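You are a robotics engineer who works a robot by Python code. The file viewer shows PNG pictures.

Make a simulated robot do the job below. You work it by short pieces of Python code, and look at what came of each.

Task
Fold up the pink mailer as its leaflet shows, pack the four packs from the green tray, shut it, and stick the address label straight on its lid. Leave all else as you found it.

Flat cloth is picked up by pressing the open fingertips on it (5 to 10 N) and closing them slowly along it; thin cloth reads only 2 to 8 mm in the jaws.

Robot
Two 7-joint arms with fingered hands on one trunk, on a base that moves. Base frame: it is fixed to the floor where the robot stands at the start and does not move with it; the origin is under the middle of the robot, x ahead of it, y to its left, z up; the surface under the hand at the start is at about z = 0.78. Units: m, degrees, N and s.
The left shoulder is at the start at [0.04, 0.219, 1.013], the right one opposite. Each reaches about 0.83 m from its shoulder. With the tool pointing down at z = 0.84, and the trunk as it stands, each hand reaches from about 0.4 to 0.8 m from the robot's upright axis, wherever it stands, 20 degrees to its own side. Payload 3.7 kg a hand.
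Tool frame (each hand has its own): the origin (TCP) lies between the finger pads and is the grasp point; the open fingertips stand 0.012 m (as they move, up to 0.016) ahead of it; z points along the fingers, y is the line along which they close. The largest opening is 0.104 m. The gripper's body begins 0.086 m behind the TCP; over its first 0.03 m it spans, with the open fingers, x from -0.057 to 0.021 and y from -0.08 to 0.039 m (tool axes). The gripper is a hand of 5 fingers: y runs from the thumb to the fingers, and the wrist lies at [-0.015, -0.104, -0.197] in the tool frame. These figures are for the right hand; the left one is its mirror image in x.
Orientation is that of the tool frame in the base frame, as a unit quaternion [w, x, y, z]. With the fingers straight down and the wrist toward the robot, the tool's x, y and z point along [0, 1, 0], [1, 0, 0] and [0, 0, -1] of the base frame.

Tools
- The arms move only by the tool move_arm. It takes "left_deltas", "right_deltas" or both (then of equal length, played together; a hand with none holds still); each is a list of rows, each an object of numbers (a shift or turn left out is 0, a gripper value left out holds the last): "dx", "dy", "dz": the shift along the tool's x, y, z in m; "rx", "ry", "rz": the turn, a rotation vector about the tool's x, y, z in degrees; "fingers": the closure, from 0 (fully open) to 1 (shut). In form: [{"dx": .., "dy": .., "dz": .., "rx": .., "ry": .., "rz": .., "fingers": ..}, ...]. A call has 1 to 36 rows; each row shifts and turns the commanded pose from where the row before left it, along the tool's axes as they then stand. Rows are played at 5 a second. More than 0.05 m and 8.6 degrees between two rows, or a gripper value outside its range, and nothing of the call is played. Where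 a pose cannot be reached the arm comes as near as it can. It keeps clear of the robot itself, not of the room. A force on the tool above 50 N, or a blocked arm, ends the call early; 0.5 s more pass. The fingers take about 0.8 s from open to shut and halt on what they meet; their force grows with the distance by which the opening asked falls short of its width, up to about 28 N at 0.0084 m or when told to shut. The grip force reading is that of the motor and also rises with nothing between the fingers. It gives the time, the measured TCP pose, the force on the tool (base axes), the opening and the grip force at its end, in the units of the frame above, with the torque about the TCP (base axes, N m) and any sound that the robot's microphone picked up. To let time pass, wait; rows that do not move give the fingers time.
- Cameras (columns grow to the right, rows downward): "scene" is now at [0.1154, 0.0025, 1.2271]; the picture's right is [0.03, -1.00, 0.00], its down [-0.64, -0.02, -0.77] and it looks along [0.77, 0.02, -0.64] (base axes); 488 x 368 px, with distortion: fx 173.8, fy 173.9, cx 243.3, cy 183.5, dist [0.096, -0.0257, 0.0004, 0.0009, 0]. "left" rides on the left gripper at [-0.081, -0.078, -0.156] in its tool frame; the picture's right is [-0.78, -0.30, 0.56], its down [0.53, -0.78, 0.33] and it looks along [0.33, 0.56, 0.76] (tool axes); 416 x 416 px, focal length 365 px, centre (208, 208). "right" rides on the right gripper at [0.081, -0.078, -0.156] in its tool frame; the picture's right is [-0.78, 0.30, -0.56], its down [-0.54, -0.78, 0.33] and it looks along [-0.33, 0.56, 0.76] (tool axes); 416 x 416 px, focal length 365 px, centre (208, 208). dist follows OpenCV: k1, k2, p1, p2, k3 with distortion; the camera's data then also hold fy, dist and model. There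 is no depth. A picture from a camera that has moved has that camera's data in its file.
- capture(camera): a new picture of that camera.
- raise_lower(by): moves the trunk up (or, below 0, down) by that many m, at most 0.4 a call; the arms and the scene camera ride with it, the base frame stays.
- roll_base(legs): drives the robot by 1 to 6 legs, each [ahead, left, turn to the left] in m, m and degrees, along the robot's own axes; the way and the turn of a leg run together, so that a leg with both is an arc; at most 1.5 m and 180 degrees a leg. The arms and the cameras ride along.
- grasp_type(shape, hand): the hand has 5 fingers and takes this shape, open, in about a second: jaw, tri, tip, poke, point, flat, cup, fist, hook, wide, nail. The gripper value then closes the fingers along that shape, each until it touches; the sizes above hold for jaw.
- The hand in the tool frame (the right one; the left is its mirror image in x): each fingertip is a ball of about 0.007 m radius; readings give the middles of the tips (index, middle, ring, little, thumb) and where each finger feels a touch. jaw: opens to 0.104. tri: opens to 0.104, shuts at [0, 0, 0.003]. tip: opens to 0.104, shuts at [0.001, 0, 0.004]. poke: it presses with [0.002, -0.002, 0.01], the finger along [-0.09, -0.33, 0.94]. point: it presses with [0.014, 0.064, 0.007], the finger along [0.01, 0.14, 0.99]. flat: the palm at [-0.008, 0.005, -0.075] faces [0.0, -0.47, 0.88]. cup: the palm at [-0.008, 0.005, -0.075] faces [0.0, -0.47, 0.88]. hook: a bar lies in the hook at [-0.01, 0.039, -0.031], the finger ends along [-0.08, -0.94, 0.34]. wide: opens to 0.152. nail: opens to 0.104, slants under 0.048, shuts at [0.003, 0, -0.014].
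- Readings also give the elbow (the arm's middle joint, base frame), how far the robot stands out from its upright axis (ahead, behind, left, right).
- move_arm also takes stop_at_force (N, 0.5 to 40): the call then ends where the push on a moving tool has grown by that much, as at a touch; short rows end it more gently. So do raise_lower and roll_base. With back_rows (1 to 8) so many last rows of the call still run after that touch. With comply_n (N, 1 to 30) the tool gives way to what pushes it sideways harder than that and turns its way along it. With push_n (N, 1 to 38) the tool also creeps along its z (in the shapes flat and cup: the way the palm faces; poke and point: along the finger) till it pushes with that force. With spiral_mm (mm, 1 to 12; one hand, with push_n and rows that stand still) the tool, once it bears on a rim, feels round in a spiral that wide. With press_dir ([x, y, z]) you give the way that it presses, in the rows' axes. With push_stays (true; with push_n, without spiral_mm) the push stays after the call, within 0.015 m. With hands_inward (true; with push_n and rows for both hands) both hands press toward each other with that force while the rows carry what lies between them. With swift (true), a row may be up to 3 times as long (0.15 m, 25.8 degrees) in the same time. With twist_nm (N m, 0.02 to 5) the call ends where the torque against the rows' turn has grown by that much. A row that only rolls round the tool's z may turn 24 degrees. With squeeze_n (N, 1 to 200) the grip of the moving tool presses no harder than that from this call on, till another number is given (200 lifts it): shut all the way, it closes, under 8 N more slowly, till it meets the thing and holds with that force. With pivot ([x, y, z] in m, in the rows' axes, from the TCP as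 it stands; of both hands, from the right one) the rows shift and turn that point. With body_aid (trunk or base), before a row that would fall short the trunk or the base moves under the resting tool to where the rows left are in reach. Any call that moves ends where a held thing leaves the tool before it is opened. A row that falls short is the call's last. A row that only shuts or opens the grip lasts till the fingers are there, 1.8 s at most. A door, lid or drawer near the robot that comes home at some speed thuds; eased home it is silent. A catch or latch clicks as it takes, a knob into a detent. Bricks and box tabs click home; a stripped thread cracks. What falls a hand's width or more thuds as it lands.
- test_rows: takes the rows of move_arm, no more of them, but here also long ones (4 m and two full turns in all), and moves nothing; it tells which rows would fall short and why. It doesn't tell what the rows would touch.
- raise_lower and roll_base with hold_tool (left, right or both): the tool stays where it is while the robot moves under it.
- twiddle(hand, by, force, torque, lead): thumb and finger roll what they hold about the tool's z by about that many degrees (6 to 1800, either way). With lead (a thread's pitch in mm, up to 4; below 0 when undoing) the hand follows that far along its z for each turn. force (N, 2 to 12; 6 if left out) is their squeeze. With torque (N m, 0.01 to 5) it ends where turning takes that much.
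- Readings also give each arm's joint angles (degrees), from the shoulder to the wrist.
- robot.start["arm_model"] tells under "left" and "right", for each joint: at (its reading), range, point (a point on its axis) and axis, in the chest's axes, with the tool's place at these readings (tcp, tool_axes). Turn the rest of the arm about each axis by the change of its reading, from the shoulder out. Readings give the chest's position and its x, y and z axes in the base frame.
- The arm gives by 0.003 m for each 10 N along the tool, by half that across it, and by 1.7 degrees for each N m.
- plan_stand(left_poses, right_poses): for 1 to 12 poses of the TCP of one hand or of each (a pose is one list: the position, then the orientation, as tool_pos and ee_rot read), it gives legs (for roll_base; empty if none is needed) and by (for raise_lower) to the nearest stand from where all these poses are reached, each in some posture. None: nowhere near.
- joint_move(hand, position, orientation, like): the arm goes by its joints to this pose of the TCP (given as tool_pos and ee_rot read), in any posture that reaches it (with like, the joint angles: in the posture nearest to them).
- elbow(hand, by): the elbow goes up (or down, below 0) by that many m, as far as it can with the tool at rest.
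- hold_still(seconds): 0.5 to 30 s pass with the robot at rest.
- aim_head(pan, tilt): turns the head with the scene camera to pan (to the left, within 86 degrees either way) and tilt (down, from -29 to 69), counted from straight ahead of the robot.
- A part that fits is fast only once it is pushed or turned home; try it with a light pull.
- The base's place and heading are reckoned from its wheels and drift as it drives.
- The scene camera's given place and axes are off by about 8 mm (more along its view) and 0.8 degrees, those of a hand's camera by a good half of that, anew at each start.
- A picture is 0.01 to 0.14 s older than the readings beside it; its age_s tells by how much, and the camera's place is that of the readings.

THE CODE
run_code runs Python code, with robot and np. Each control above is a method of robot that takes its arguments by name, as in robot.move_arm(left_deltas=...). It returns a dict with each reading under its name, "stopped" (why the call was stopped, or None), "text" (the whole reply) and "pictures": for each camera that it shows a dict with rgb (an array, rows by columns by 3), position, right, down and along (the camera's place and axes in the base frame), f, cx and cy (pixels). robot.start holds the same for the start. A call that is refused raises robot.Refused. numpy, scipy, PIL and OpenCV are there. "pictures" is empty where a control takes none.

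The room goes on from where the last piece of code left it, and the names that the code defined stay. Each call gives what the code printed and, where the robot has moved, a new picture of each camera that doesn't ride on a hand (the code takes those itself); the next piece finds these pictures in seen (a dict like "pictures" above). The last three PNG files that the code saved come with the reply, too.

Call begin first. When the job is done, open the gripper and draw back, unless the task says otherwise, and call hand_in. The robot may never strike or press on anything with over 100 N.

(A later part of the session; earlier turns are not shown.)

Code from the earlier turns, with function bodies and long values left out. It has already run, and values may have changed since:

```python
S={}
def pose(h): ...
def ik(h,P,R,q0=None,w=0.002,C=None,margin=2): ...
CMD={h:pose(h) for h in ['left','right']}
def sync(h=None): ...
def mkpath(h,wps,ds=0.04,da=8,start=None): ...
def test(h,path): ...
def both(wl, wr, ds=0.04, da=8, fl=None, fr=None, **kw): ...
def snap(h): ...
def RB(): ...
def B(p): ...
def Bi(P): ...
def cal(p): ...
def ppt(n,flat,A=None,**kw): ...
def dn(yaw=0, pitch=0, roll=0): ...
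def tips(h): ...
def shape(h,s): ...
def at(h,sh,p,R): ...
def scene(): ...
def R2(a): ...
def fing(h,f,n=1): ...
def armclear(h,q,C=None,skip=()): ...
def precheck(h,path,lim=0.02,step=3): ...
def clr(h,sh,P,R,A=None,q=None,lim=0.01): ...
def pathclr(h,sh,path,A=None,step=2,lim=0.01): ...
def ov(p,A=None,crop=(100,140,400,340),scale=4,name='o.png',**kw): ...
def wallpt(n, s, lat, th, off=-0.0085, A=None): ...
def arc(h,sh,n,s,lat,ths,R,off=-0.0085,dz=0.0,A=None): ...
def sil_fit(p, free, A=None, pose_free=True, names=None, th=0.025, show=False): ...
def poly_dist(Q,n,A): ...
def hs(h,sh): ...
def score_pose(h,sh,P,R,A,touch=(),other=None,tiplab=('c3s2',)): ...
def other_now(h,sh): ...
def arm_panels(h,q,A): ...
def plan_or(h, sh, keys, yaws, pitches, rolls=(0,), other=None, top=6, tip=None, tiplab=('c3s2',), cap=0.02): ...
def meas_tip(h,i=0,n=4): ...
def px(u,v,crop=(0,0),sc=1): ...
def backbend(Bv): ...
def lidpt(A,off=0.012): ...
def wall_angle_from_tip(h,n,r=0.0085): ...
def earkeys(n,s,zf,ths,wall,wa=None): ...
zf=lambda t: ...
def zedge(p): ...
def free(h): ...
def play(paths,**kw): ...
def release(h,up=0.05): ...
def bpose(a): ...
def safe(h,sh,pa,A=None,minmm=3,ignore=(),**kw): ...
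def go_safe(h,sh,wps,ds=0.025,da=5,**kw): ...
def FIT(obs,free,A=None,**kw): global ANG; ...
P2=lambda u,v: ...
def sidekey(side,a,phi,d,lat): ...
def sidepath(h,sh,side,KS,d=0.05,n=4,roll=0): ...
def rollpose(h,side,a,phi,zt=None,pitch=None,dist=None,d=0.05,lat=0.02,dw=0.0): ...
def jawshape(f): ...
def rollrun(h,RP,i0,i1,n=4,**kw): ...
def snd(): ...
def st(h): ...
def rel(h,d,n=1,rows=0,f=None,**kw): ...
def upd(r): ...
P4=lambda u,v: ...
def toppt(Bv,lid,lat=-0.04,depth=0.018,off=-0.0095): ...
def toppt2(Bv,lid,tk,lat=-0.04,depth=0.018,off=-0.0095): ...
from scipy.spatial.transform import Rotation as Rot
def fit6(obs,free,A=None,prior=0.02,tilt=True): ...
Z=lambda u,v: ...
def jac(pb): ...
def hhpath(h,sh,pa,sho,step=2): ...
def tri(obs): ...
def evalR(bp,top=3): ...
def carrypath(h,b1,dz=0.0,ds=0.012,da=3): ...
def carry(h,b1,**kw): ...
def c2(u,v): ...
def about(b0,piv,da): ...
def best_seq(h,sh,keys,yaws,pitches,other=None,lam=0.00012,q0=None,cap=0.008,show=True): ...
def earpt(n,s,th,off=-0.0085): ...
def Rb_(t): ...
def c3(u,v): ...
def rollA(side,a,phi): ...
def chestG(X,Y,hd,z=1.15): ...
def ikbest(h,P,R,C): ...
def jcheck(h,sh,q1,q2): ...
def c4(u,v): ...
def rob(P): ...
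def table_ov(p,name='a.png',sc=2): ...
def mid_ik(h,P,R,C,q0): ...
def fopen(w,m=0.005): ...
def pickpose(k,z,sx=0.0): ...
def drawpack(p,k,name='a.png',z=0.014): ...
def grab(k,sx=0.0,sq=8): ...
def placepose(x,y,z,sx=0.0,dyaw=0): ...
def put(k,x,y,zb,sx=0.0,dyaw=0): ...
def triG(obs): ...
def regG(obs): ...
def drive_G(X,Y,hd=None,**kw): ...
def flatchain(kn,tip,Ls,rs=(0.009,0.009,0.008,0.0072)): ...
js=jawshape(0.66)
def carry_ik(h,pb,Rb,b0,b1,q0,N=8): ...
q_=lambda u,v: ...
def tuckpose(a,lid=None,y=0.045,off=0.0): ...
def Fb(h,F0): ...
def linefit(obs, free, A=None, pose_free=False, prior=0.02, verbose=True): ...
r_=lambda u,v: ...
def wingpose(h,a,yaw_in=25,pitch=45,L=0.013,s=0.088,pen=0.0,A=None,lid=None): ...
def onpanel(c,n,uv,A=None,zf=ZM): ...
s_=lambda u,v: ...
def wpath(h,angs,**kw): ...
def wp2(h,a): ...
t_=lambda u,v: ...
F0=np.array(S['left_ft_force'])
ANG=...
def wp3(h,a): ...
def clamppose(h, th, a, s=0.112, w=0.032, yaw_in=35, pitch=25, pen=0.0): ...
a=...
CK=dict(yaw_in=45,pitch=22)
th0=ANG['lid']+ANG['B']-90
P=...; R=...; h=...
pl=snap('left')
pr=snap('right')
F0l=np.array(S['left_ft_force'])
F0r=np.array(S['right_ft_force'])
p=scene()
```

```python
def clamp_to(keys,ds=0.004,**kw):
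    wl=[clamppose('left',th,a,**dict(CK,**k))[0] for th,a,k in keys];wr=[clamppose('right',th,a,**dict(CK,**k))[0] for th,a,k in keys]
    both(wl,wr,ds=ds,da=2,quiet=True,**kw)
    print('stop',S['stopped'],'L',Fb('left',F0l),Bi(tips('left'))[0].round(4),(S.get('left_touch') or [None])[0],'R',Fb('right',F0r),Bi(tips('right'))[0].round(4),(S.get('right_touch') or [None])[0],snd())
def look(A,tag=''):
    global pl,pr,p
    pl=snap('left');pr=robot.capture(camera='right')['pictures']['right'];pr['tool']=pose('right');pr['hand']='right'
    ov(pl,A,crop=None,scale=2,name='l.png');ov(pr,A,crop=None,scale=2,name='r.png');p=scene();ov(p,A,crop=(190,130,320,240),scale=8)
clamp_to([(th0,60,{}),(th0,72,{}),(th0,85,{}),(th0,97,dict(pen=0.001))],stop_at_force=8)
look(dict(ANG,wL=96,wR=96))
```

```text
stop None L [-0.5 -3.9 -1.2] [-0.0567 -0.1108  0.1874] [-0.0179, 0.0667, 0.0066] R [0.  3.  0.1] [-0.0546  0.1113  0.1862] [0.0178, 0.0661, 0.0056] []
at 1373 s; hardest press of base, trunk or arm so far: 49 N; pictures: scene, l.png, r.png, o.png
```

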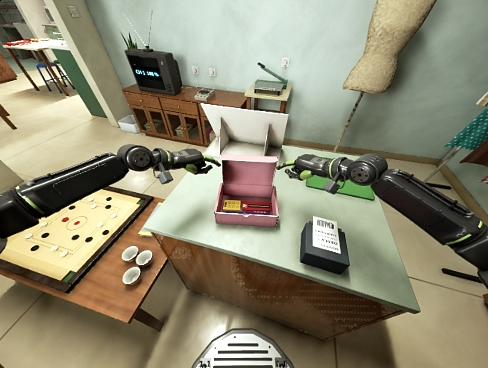

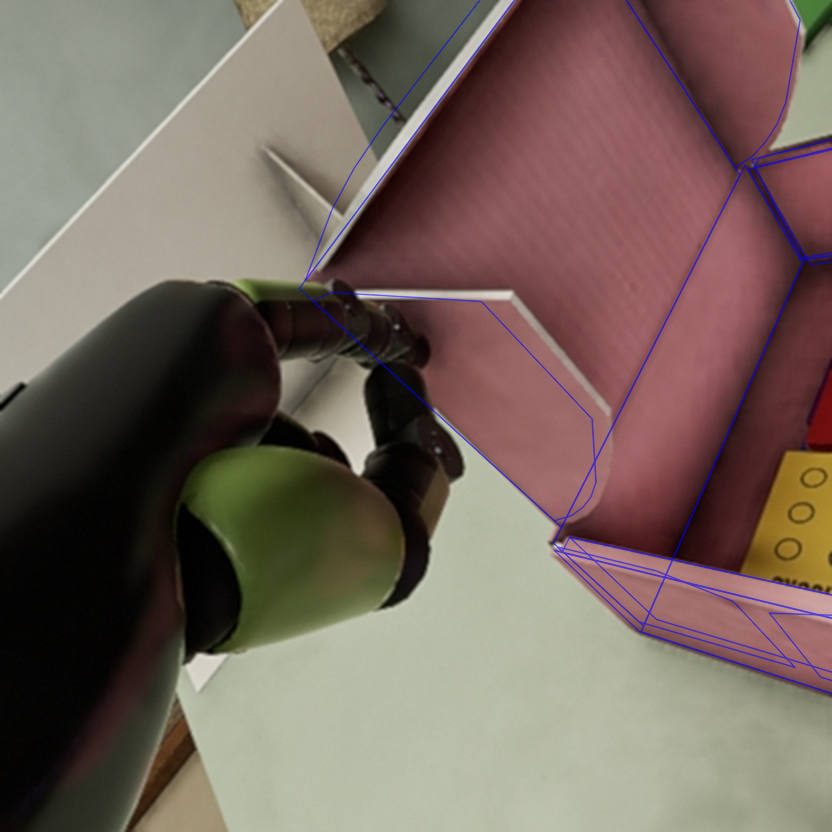

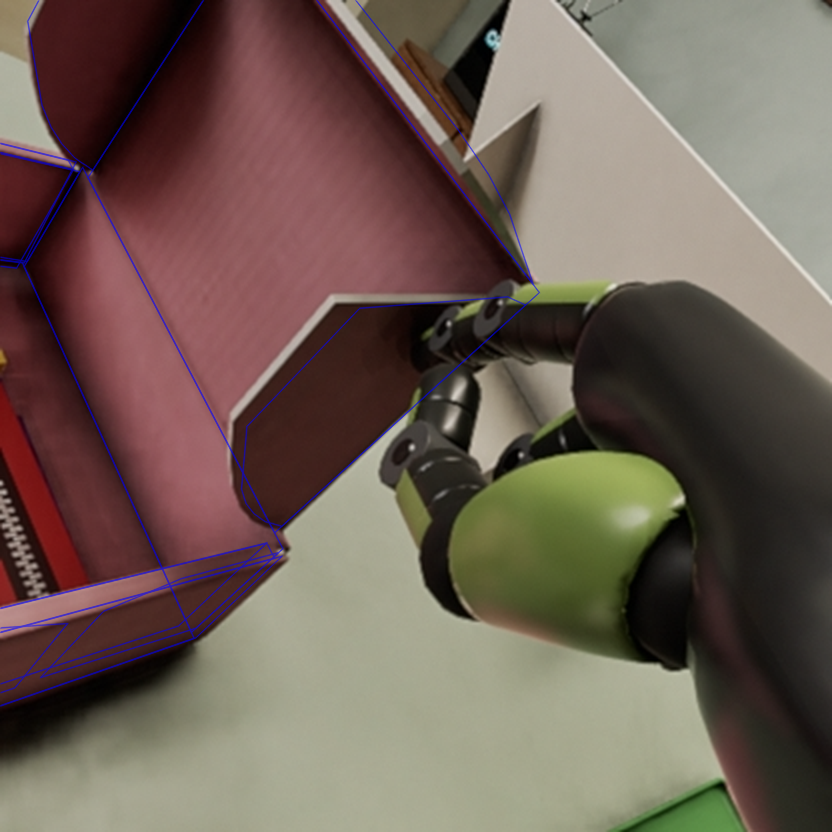

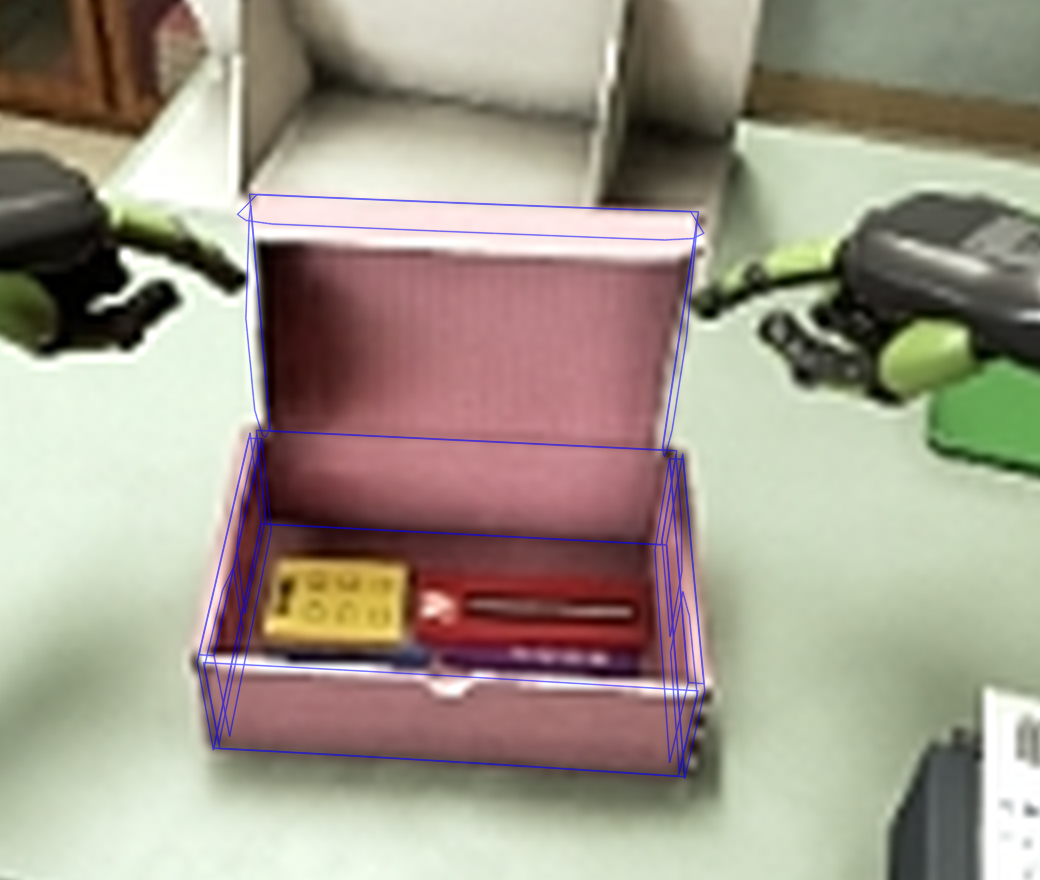

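```python
def AA(th,**k): return dict(ANG,lid=th+90-ANG['B'],**k)
clamp_to([(t,97,dict(pen=0.0005)) for t in (2,8,14,21,28)],stop_at_force=8)
look(AA(28,wL=98,wR=98))
```

```text
stop None L [ 0.5 -1.1 -0.5] [ 0.0017 -0.1079  0.1579] None R [-0.3  0.3  0.4] [0.0009 0.1103 0.1572] None []
at 1378 s; hardest press of base, trunk or arm so far: 49 N; pictures: scene, l.png, r.png, o.png
```

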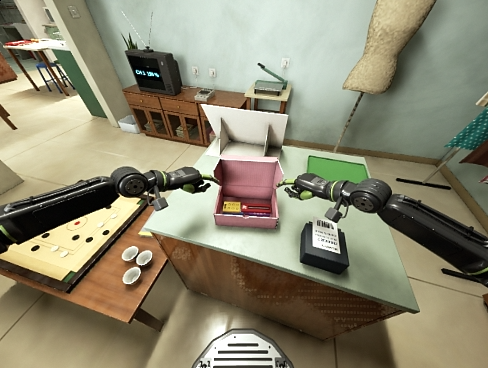

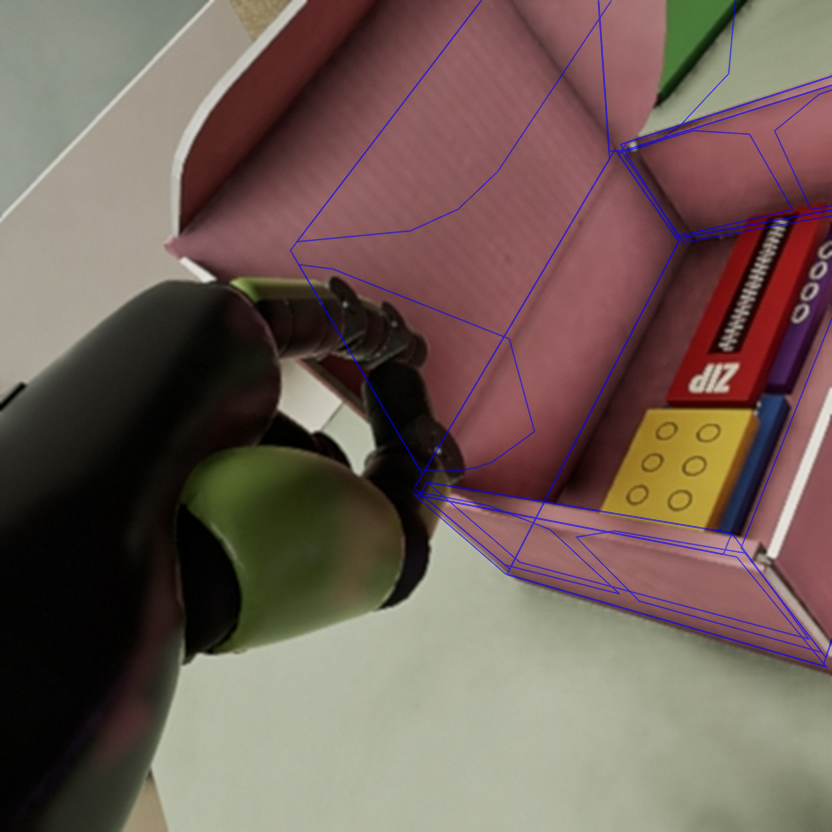

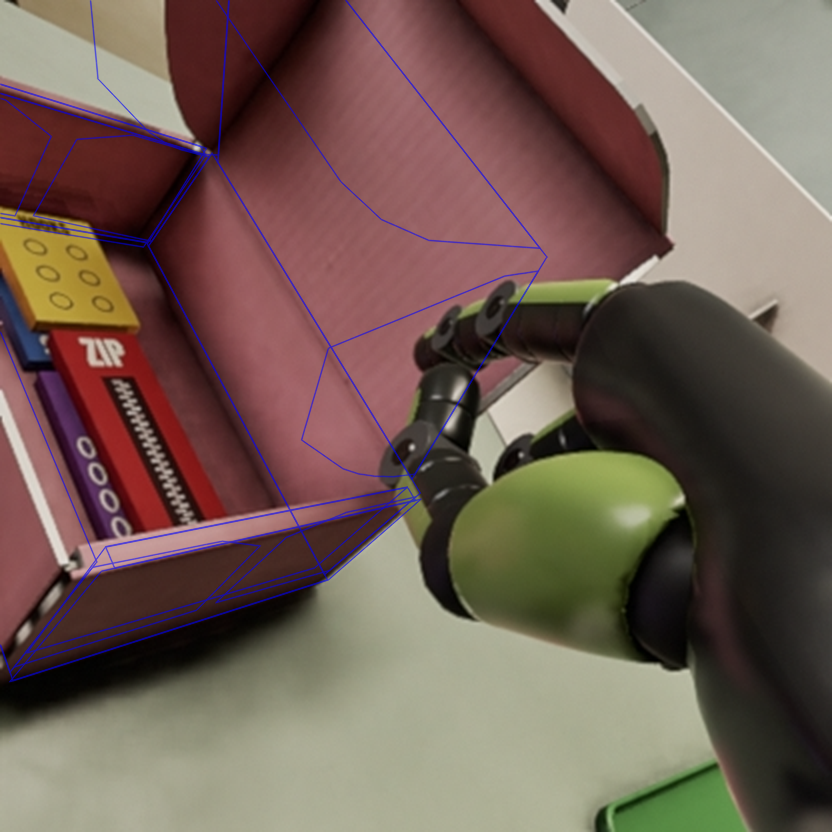

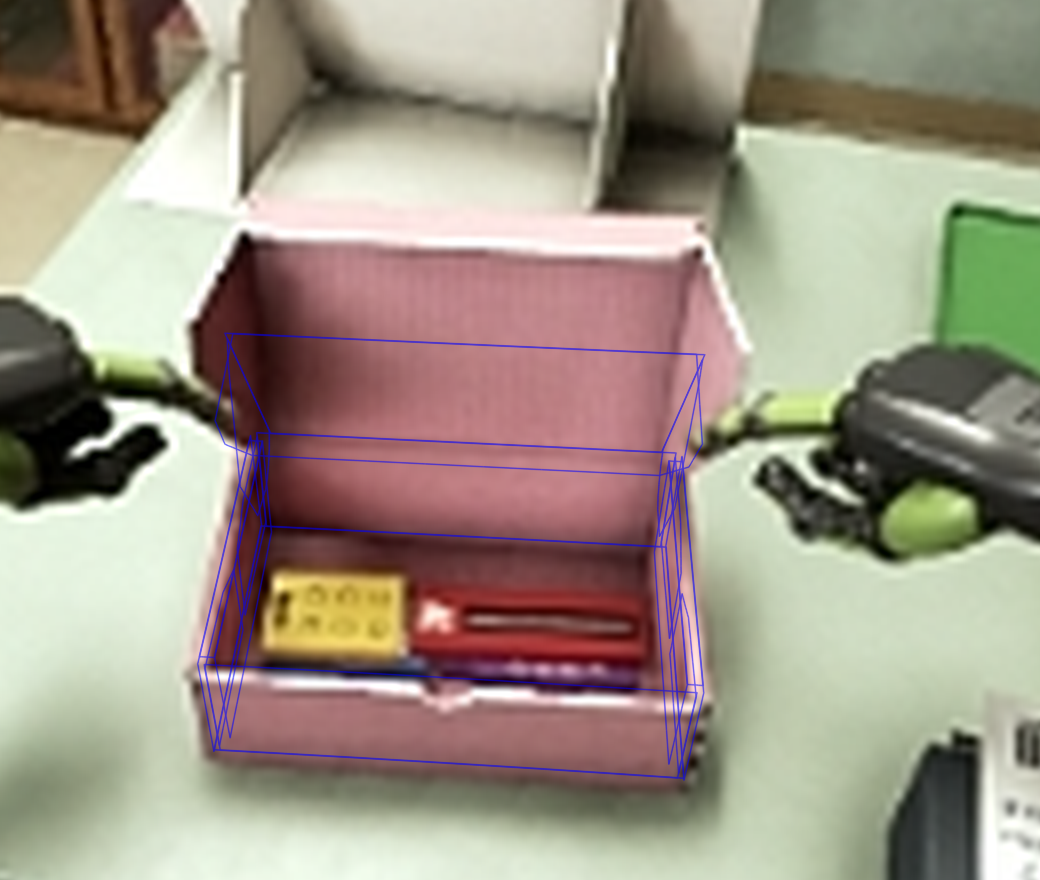

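```python
both([(CMD['left'][0]+RB()@[0.015,-0.075,0.02],None)],[(CMD['right'][0]+RB()@[0.015,0.075,0.02],None)],ds=0.02,quiet=True)
for h in ('left','right'): shape(h,'jaw')
upd(robot.move_arm(left_deltas=[{'fingers':0.565}]*4,right_deltas=[{'fingers':0.565}]*4,squeeze_n=200));sync()
print(S['left_fingertips'],S['right_fingertips'],S['left_finger_gap'],S['right_finger_gap'])
ANG['wL']=ANG['wR']=70.
look(ANG)
```

```text
[[-0.0058, 0.0298, 0.0043], [0.011, 0.0305, 0.0042], [0.0263, 0.031, 0.0001], [0.0425, 0.0319, -0.0106], [-0.0003, -0.0313, 0.0025]] [[0.0058, 0.0295, 0.0038], [-0.0112, 0.03, 0.0034], [-0.0283, 0.031, 0.0013], [-0.0435, 0.0329, -0.012], [0.0, -0.0301, 0.0032]] 0.046 0.0456
at 1386 s; hardest press of base, trunk or arm so far: 49 N; pictures: scene, l.png, r.png, o.png
```

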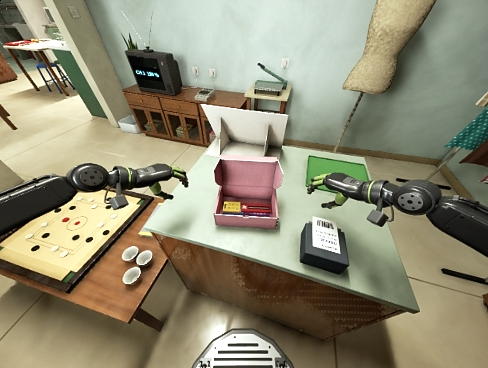

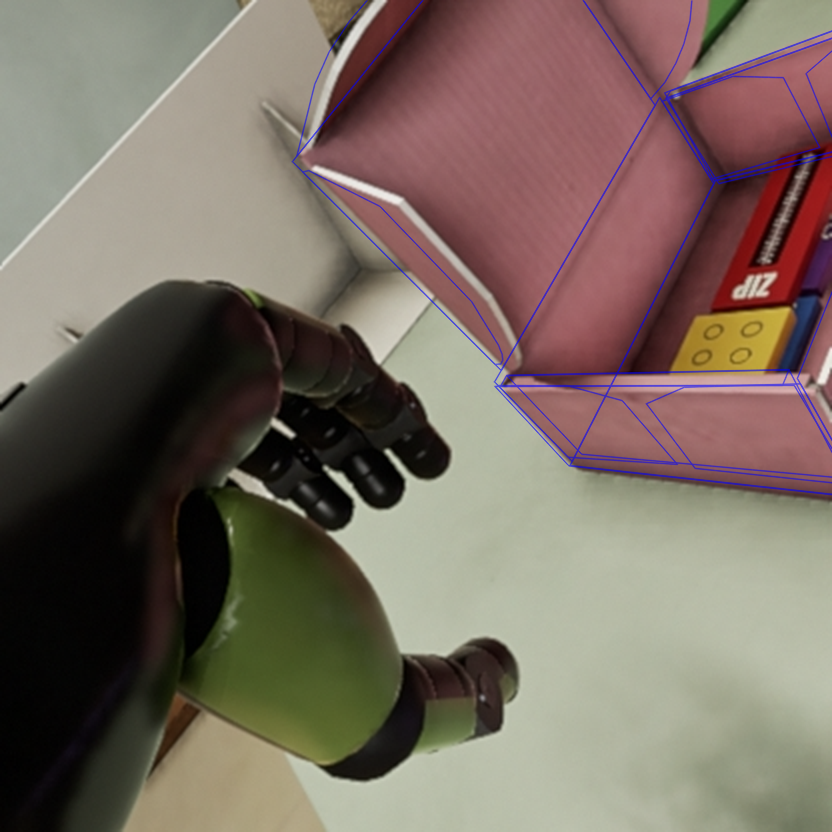

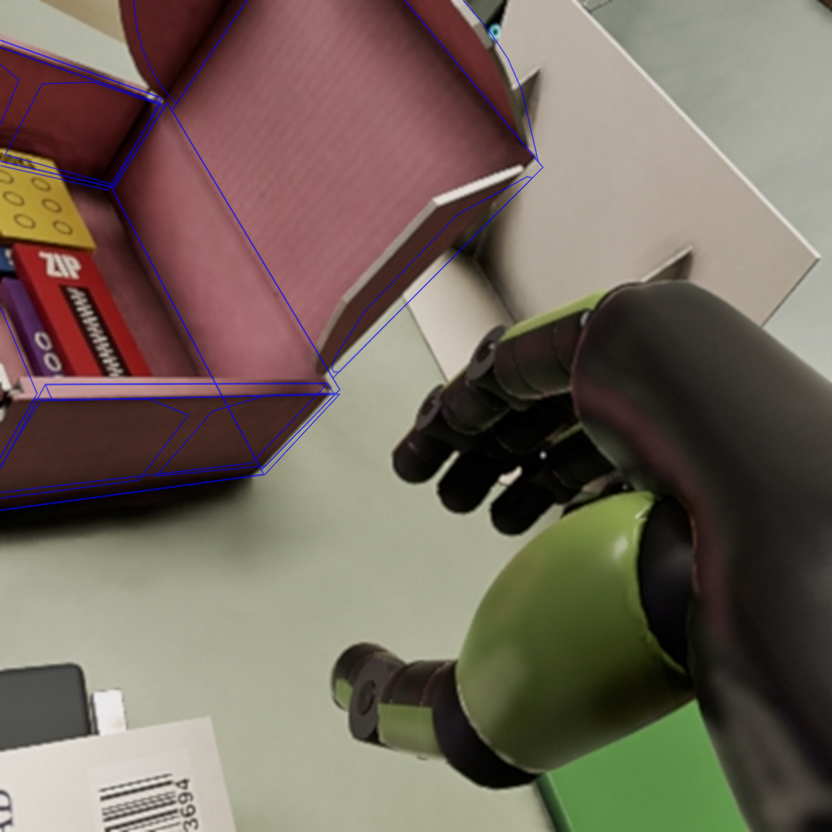

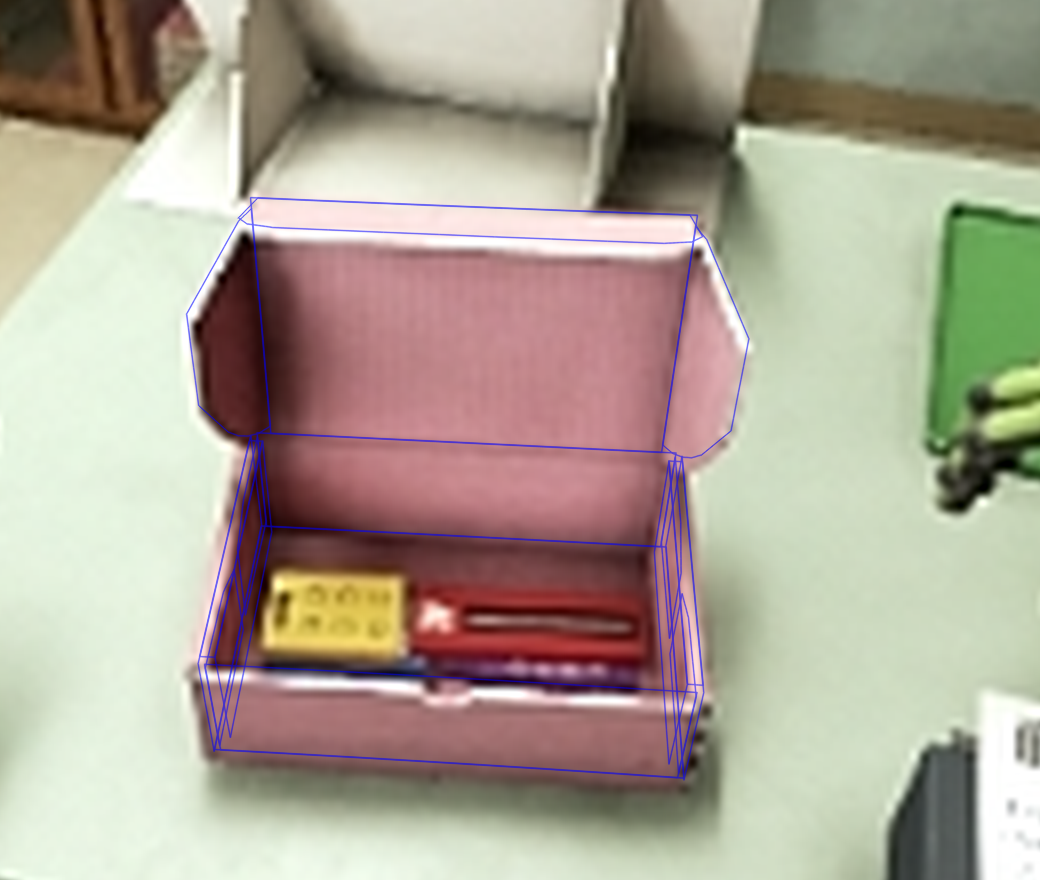

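```python
cl_=cal(pl);cr_=cal(pr);cs=cal(p)
ANG=linefit([(cl_,'wR',(-0.1455-0.117,-0.167),None,r_(403,202)),(cl_,'wR',(-0.1455-0.064,-0.1667),None,r_(493,299)),(cl_,'lid',(-0.2895,-0.1045),None,r_(300,156)),(cl_,'floor',(-0.075,-0.1165,0.0),None,r_(575,466)),(cl_,'F',(0.1455,-0.112),None,r_(822,383)),(cl_,'lid',(-0.148,0.1045),None,r_(664,98)),
 (cr_,'wL',(-0.1455-0.117,0.167),None,r_(436,203)),(cr_,'wL',(-0.1455-0.064,0.1667),None,r_(343,300)),(cr_,'lid',(-0.2895,0.1045),None,r_(535,160)),(cr_,'floor',(-0.075,0.1165,0.0),None,r_(254,472)),(cr_,'lid',(-0.148,-0.1045),None,r_(165,100)),
 (cs,'wR',(-0.2625,-0.167),None,t_(188,326)),(cs,'wL',(-0.2625,0.167),None,t_(750,355)),(cs,'F',(0.1455,0.112),None,t_(700,705)),(cs,'F',(0.1455,-0.112),None,t_(200,672)),(cs,'F',(0.074,-0.112),None,t_(212,757)),(cs,'F',(0.074,0.112),None,t_(685,786))],['lid','wL','wR'],pose_free=True)
jm=('jaw0','jaw1',0.565)
FT={h:np.array(S[h+'_fingertips']) for h in ('left','right')}
def cornerpose(h,th,a=94,phi=0,st_=0.108,si=0.120,wt=0.040,out=0.0,gap=0.0):
    sg=1 if h=='right' else -1;A=AA(th,wL=a,wR=a);n='wL' if sg>0 else 'wR'
    pT=ppt(n,[-0.1455-st_,sg*(0.1045+wt),-0.007],A);I,T=FT[h][0],FT[h][4];D=np.linalg.norm(I-T)
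    p0=ppt('lid',[-0.1455-si,0,-0.007-gap],A);dY=np.sqrt(D**2-(p0[0]-pT[0])**2-(p0[2]-pT[2])**2);pI=np.array([p0[0],pT[1]-sg*dY,p0[2]])
    es=np.array([np.sin(np.radians(th)),0,np.cos(np.radians(th))])
    def fr(y,z):
        y=y/np.linalg.norm(y);z=z-y*(z@y);z/=np.linalg.norm(z);return np.array([np.cross(y,z),y,z]).T
    Fw=fr(pI-pT,-es);Fw=Rot.from_rotvec(Fw[:,1]*np.radians(phi)*sg).as_matrix()@Fw
    Rb=Fw@fr(I-T,np.array([0,0,1.])).T;P=pT-Rb@T+[0,sg*out,0]
    return (B(P),RB()@Rb),(pI,pT),A
h='right'
for phi in (-20,0,20):
    q=S[h+'_joint angles'];print('phi',phi)
    for th in (-4,25,55):
        (P,R),(pI,pT),A=cornerpose(h,th,phi=phi);q,e1,e2=ik(h,P,R,q0=q,w=0.02)
        print('  ',th,pI.round(3),pT.round(3),'wrist',Bi(P+R@[-0.015,-0.104,-0.197]).round(2),q.round().tolist(),round(e1,4),armclear(h,q),clr(h,jm,P,R,A,q,lim=0.012))
```

```text
pose [-0.1295, -0.0246, 192.5922] {'lid': -1.0, 'wL': 73.0, 'wR': 72.5} res [-1.5 -1.7 -1.2 -0.8  0.8  0.2  1.4  2.7 -2.  -1.9 -1.1  0.5 -0.6  0.
  0.2  1.4 -1.9 -0.1  0.2  2.9 -1.1  1.2 -0.5  1.  -2.2 -0.1 -0.9 -0.1
 -0.   1.2  1.1  1.3 -2.   0.9]
phi -20
   -4 [-0.094  0.078  0.192] [-0.044  0.11   0.183] wrist [0.07 0.12 0.36] [66.0, 28.0, -61.0, 95.0, 31.0, -75.0, 28.0] 0.0 (0.147, 'disp') {'lid': (-7, 'c0s1'), 'tuck': (-6, 'c0s1'), 'wL': (-7, 'c4s1')}
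   25 [-0.034  0.078  0.185] [0.005 0.11  0.154] wrist [0.19 0.12 0.25] [48.0, 35.0, -67.0, 117.0, -16.0, -71.0, 47.0] 0.0 (0.1, 'disp') {'lid': (-7, 'c0s1'), 'tuck': (-6, 'c0s1'), 'wL': (-7, 'c4s1')}
   55 [0.016 0.078 0.149] [0.034 0.11  0.102] wrist [0.25 0.12 0.09] [39.0, 35.0, -87.0, 106.0, -71.0, -76.0, 78.0] 0.0 (0.018, 'disp') {'lid': (-7, 'c0s1'), 'tuck': (-6, 'c0s1'), 'wL': (-7, 'c4s1'), 'disp': (21, 'wrist')}
phi 0
   -4 [-0.094  0.078  0.192] [-0.044  0.11   0.183] wrist [0.03 0.18 0.37] [68.0, 33.0, -59.0, 88.0, 55.0, -64.0, 25.0] 0.0 (0.167, 'disp') {'lid': (-3, 'c0s1'), 'tuck': (-3, 'c0s1'), 'wL': (-2, 'c4s1')}
   25 [-0.034  0.078  0.185] [0.005 0.11  0.154] wrist [0.16 0.18 0.28] [41.0, 40.0, -52.0, 117.0, 9.0, -53.0, 40.0] 0.0 (0.111, 'disp') {'lid': (-3, 'c0s1'), 'tuck': (-3, 'c0s1'), 'wL': (-2, 'c4s1')}
   55 [0.016 0.078 0.149] [0.034 0.11  0.102] wrist [0.23 0.18 0.13] [25.0, 42.0, -63.0, 113.0, -67.0, -44.0, 84.0] 0.0 (0.008, 'disp') {'lid': (-3, 'c0s1'), 'tuck': (-3, 'c0s1'), 'wL': (-2, 'c4s1'), 'disp': (7, 'wrist')}
phi 20
   -4 [-0.094  0.078  0.192] [-0.044  0.11   0.183] wrist [-0.    0.24  0.35] [68.0, 35.0, -58.0, 77.0, 80.0, -57.0, 14.0] 0.0 (0.173, 'disp') {'lid': (-1, 'c0s2'), 'tuck': (2, 'c0s1'), 'wL': (0, 'c4s2')}
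   25 [-0.034  0.078  0.185] [0.005 0.11  0.154] wrist [0.12 0.24 0.28] [41.0, 44.0, -45.0, 109.0, 43.0, -38.0, 24.0] 0.0 (0.126, 'disp') {'lid': (-1, 'c0s2'), 'tuck': (2, 'c0s1'), 'wL': (0, 'c4s2')}
   55 [0.016 0.078 0.149] [0.034 0.11  0.102] wrist [0.2  0.24 0.15] [7.0, 34.0, -28.0, 112.0, 17.0, -7.0, 5.0] 0.0 (0.024, 'disp') {'lid': (-1, 'c0s2'), 'tuck': (2, 'c0s1'), 'wL': (0, 'c4s2'), 'disp': (23, 'wrist')}
at 1386 s; hardest press of base, trunk or arm so far: 49 N; pictures: none, as the robot has not moved
```

```python
ANG['wL']=ANG['wR']=73.
def cp(h,th,a=94,phi=25,si1=0.09,**k):
    return cornerpose(h,th,a,phi=phi,si=np.interp(th,[-4,55],[0.120,si1]),st_=np.interp(th,[-4,55],[0.108,0.112]),wt=0.038,**k)
for phi,si1 in ((25,0.10),(25,0.09),(35,0.09),(35,0.10)):
    q=S[h+'_joint angles'];print('phi',phi,si1)
    for th in (-4,25,42,55):
        (P,R),(pI,pT),A=cp(h,th,phi=phi,si1=si1);q,e1,e2=ik(h,P,R,q0=q,w=0.02)
        print('  ',th,pI.round(3),pT.round(3),'wrist',Bi(P+R@[-0.015,-0.104,-0.197]).round(2),q.round().tolist(),round(e1,4),armclear(h,q),clr(h,jm,P,R,A,q,lim=0.012))
s,lab=hs('right',jm);print([(str(l),a.round(4).tolist()) for a,l in zip(s,lab) if l in('c0s2','c4s2')])
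```

```text
phi 25 0.1
   -4 [-0.094  0.075  0.192] [-0.046  0.11   0.183] wrist [-0.02  0.25  0.34] [67.0, 33.0, -56.0, 70.0, 90.0, -58.0, 4.0] 0.0 (0.167, 'leaf') {'lid': (-1, 'c0s2'), 'tuck': (3, 'c0s1'), 'wL': (0, 'c4s2')}
   25 [-0.038  0.073  0.176] [0.004 0.11  0.156] wrist [0.08 0.23 0.32] [55.0, 44.0, -54.0, 101.0, 62.0, -46.0, 18.0] 0.0 (0.159, 'disp') {'lid': (-1, 'c0s2'), 'tuck': (7, 'c4s1'), 'wL': (0, 'c4s2')}
   42 [-0.014  0.074  0.156] [0.026 0.11  0.13 ] wrist [0.14 0.22 0.27] [42.0, 45.0, -49.0, 112.0, 36.0, -43.0, 27.0] 0.0 (0.122, 'disp') {'lid': (-1, 'c0s2'), 'tuck': (4, 'c4s1'), 'wL': (0, 'c4s2')}
   55 [-0.     0.075  0.137] [0.037 0.11  0.106] wrist [0.18 0.21 0.23] [29.0, 42.0, -44.0, 117.0, 15.0, -41.0, 31.0] 0.0 (0.085, 'disp') {'lid': (-1, 'c0s2'), 'tuck': (2, 'c4s1'), 'wL': (-1, 'c4s2')}
phi 25 0.09
   -4 [-0.094  0.075  0.192] [-0.046  0.11   0.183] wrist [-0.02  0.25  0.34] [67.0, 33.0, -56.0, 70.0, 90.0, -58.0, 4.0] 0.0 (0.167, 'leaf') {'lid': (-1, 'c0s2'), 'tuck': (3, 'c0s1'), 'wL': (0, 'c4s2')}
   25 [-0.041  0.074  0.172] [0.004 0.11  0.156] wrist [0.08 0.22 0.33] [58.0, 42.0, -56.0, 99.0, 62.0, -51.0, 21.0] 0.0 (0.166, 'disp') {'lid': (-1, 'c0s2'), 'tuck': (5, 'c4s1'), 'wL': (0, 'c4s2')}
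   42 [-0.019  0.076  0.15 ] [0.026 0.11  0.13 ] wrist [0.13 0.2  0.29] [48.0, 43.0, -54.0, 111.0, 37.0, -52.0, 34.0] 0.0 (0.135, 'disp') {'lid': (-1, 'c0s2'), 'tuck': (0, 'c4s1'), 'wL': (-2, 'c4s1')}
   55 [-0.008  0.08   0.132] [0.037 0.11  0.106] wrist [0.17 0.19 0.25] [37.0, 42.0, -51.0, 116.0, 16.0, -52.0, 42.0] 0.0 (0.1, 'disp') {'lid': (-1, 'c0s2'), 'tuck': (-2, 'c4s1'), 'wL': (-3, 'c4s1')}
phi 35 0.09
   -4 [-0.094  0.075  0.192] [-0.046  0.11   0.183] wrist [-0.04  0.27  0.32] [66.0, 31.0, -52.0, 62.0, 100.0, -61.0, -2.0] 0.0 (0.155, 'disp') {'lid': (-1, 'c0s2'), 'tuck': (6, 'c0s1'), 'wL': (0, 'c4s2')}
   25 [-0.041  0.074  0.172] [0.004 0.11  0.156] wrist [0.05 0.25 0.32] [57.0, 42.0, -54.0, 93.0, 78.0, -49.0, 11.0] 0.0 (0.161, 'disp') {'lid': (-1, 'c0s2'), 'tuck': (10, 'c4s1'), 'wL': (0, 'c4s2')}
   42 [-0.019  0.076  0.15 ] [0.026 0.11  0.13 ] wrist [0.11 0.23 0.29] [47.0, 45.0, -51.0, 106.0, 53.0, -45.0, 25.0] 0.0 (0.136, 'disp') {'lid': (-1, 'c0s2'), 'tuck': (6, 'c4s1'), 'wL': (0, 'c4s2')}
   55 [-0.008  0.08   0.132] [0.037 0.11  0.106] wrist [0.15 0.22 0.25] [35.0, 43.0, -46.0, 113.0, 32.0, -44.0, 35.0] 0.0 (0.101, 'disp') {'lid': (-1, 'c0s2'), 'tuck': (4, 'c4s1'), 'wL': (0, 'c4s2')}
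phi 35 0.1
   -4 [-0.094  0.075  0.192] [-0.046  0.11   0.183] wrist [-0.04  0.27  0.32] [66.0, 31.0, -52.0, 62.0, 100.0, -61.0, -2.0] 0.0 (0.155, 'disp') {'lid': (-1, 'c0s2'), 'tuck': (6, 'c0s1'), 'wL': (0, 'c4s2')}
   25 [-0.038  0.073  0.176] [0.004 0.11  0.156] wrist [0.06 0.25 0.31] [54.0, 43.0, -52.0, 94.0, 79.0, -45.0, 7.0] 0.0 (0.156, 'disp') {'lid': (-1, 'c0s2'), 'wL': (0, 'c4s2')}
   42 [-0.014  0.074  0.156] [0.026 0.11  0.13 ] wrist [0.12 0.24 0.27] [43.0, 46.0, -48.0, 107.0, 56.0, -38.0, 16.0] 0.0 (0.127, 'disp') {'lid': (-1, 'c0s2'), 'tuck': (9, 'c4s1'), 'wL': (0, 'c4s2')}
   55 [-0.     0.075  0.137] [0.037 0.11  0.106] wrist [0.16 0.23 0.23] [30.0, 44.0, -42.0, 112.0, 36.0, -34.0, 21.0] 0.0 (0.09, 'disp') {'lid': (-1, 'c0s2'), 'tuck': (7, 'c4s1'), 'wL': (0, 'c4s2')}
[('c0s2', [0.006, 0.032, -0.0104, 0.008]), ('c0s2', [0.006, 0.0302, -0.0034, 0.0076]), ('c0s2', [0.006, 0.0285, 0.0036, 0.0072]), ('c4s2', [0.006, -0.0318, -0.0173, 0.009]), ('c4s2', [0.003, -0.0309, -0.0074, 0.0082]), ('c4s2', [0.0, -0.0301, 0.0026, 0.0075])]
at 1386 s; hardest press of base, trunk or arm so far: 49 N; pictures: none, as the robot has not moved
```

```python
def cp(h,th,a=92,**k):
    return cornerpose(h,th,a,phi=33,si=np.interp(th,[-4,55],[0.120,0.10]),st_=np.interp(th,[-4,55],[0.108,0.112]),wt=0.038,**k)
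th0=ANG['lid']+ANG['B']-90;print(th0)
for h in ('right','left'):
    pa=mkpath(h,[cp(h,th0,gap=0.004,out=0.09)[0],cp(h,th0,gap=0.004,out=0.022)[0]],ds=0.015,da=5)
    w,qs=precheck(h,pa);print(h,w,qs[-1][1].round(),qs[-1][2],pathclr(h,jm,pa,step=1),test(h,pa)[:40])
    safe(h,jm,pa,minmm=1);print(S[h+'_joint angles'],Bi(tips(h))[[0,4]].round(4),cp(h,th0,gap=0.004,out=0.022)[1])
look(ANG);F0l=np.array(S['left_ft_force']);F0r=np.array(S['right_ft_force'])
```

```text
-3.619878066610468
right (0.159, 'disp', 2) [ 64.  37. -53.  70.  95. -56.   7.] 1.8221904089923366e-06 {'lid': (3, 'c0s2', 13), 'wL': (3, 'c0s2', 13)} every row is in reach
right fingertips a
[64.5, 37.8, -54.1, 71.9, 94.8, -55.6, 7.8] [[-0.0968  0.1043  0.1901]
 [-0.0452  0.1334  0.1815]] (array([-0.09734531,  0.08220851,  0.19176649]), array([-0.04592523,  0.11166864,  0.18315043]))
left (0.23, 'table', 2) [ 77.  33. -75.  57. 120. -54. -12.] 2.8322164314914402e-06 {'lid': (3, 'c0s2', 13), 'wR': (3, 'c0s2', 13)} every row is in reach
left fingertips at
[77.7, 33.4, -75.8, 57.9, 120.3, -52.7, -11.9] [[-0.0979 -0.1009  0.1901]
 [-0.0465 -0.1332  0.1811]] (array([-0.09734531, -0.07928903,  0.19176649]), array([-0.04592523, -0.11166864,  0.18315043]))
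at 1393 s; hardest press of base, trunk or arm so far: 49 N; pictures: scene, l.png, r.png, o.png
```

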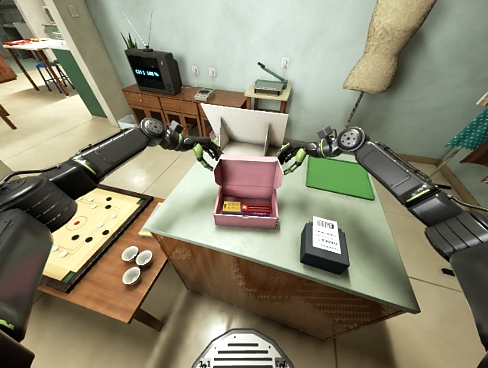

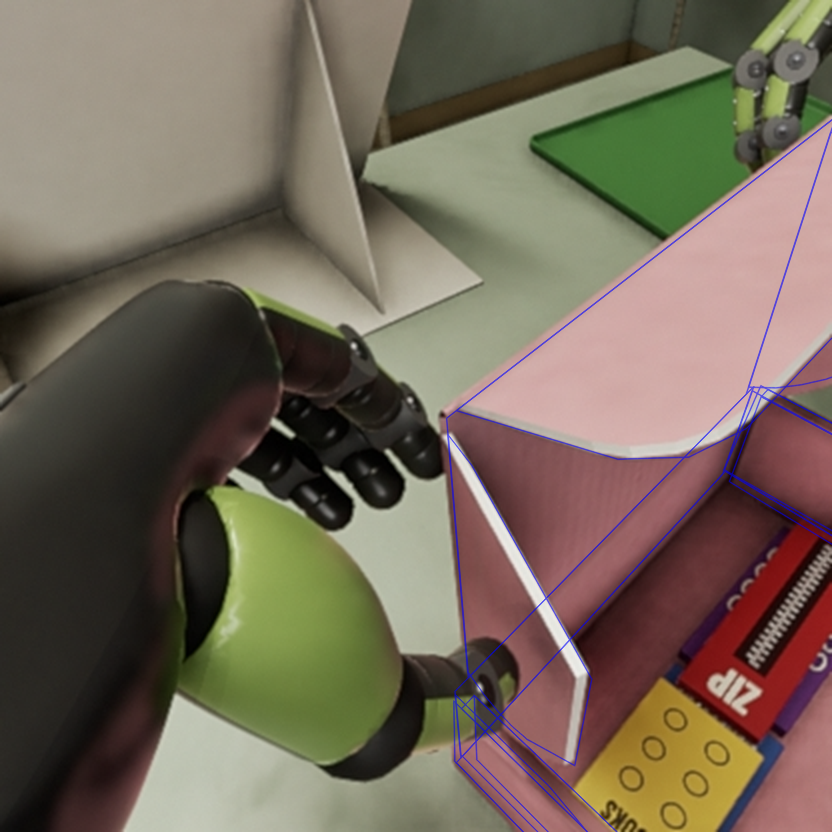

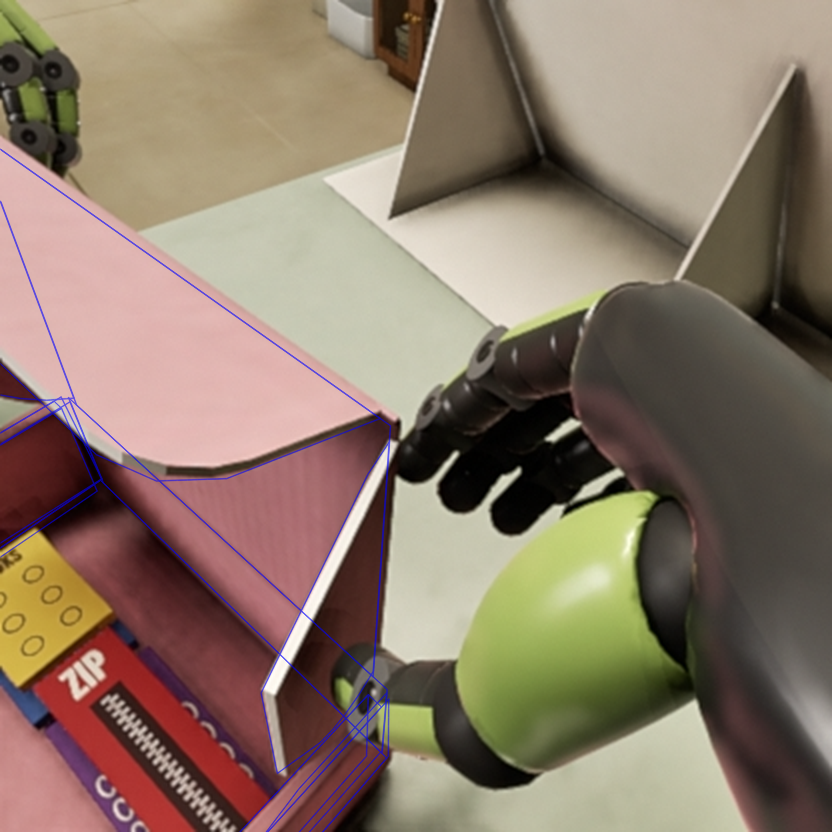

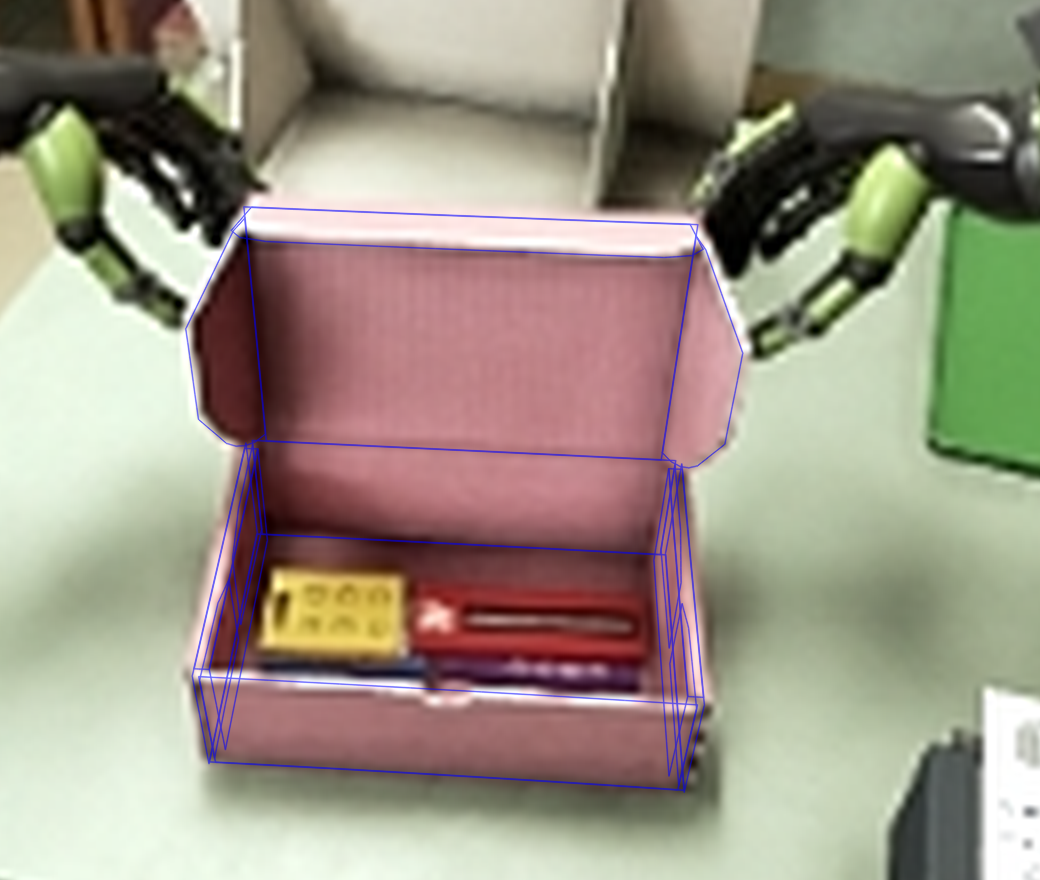

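```python
def corner_to(keys,ds=0.004,offs=(0,0),**kw):
    wl=[cp('left',th,**dict(k,out=k.get('out',0)+offs[0]))[0] for th,k in keys];wr=[cp('right',th,**dict(k,out=k.get('out',0)+offs[1]))[0] for th,k in keys]
    both(wl,wr,ds=ds,da=2,quiet=True,**kw)
    for h,F in (('left',F0l),('right',F0r)):
        t=S.get(h+'_touch') or [None]*5
        print(h,S['stopped'],Fb(h,F),Bi(tips(h))[[0,4]].round(4).tolist(),[x is not None for x in t],snd())
corner_to([(th0,dict(gap=0.004,out=0.008)),(th0,dict(gap=0.002,out=0.0))],stop_at_force=8)
look(dict(ANG,wL=92,wR=92))
```

```text
left None [-1.5  0.5  0.7] [[-0.0964, -0.0776, 0.192], [-0.0465, -0.1121, 0.1822]] [False, False, False, False, True] []
right None [-0.2  3.   0.1] [[-0.0954, 0.0791, 0.1924], [-0.0455, 0.1122, 0.1835]] [False, False, False, False, True] []
at 1396 s; hardest press of base, trunk or arm so far: 49 N; pictures: scene, l.png, r.png, o.png
```

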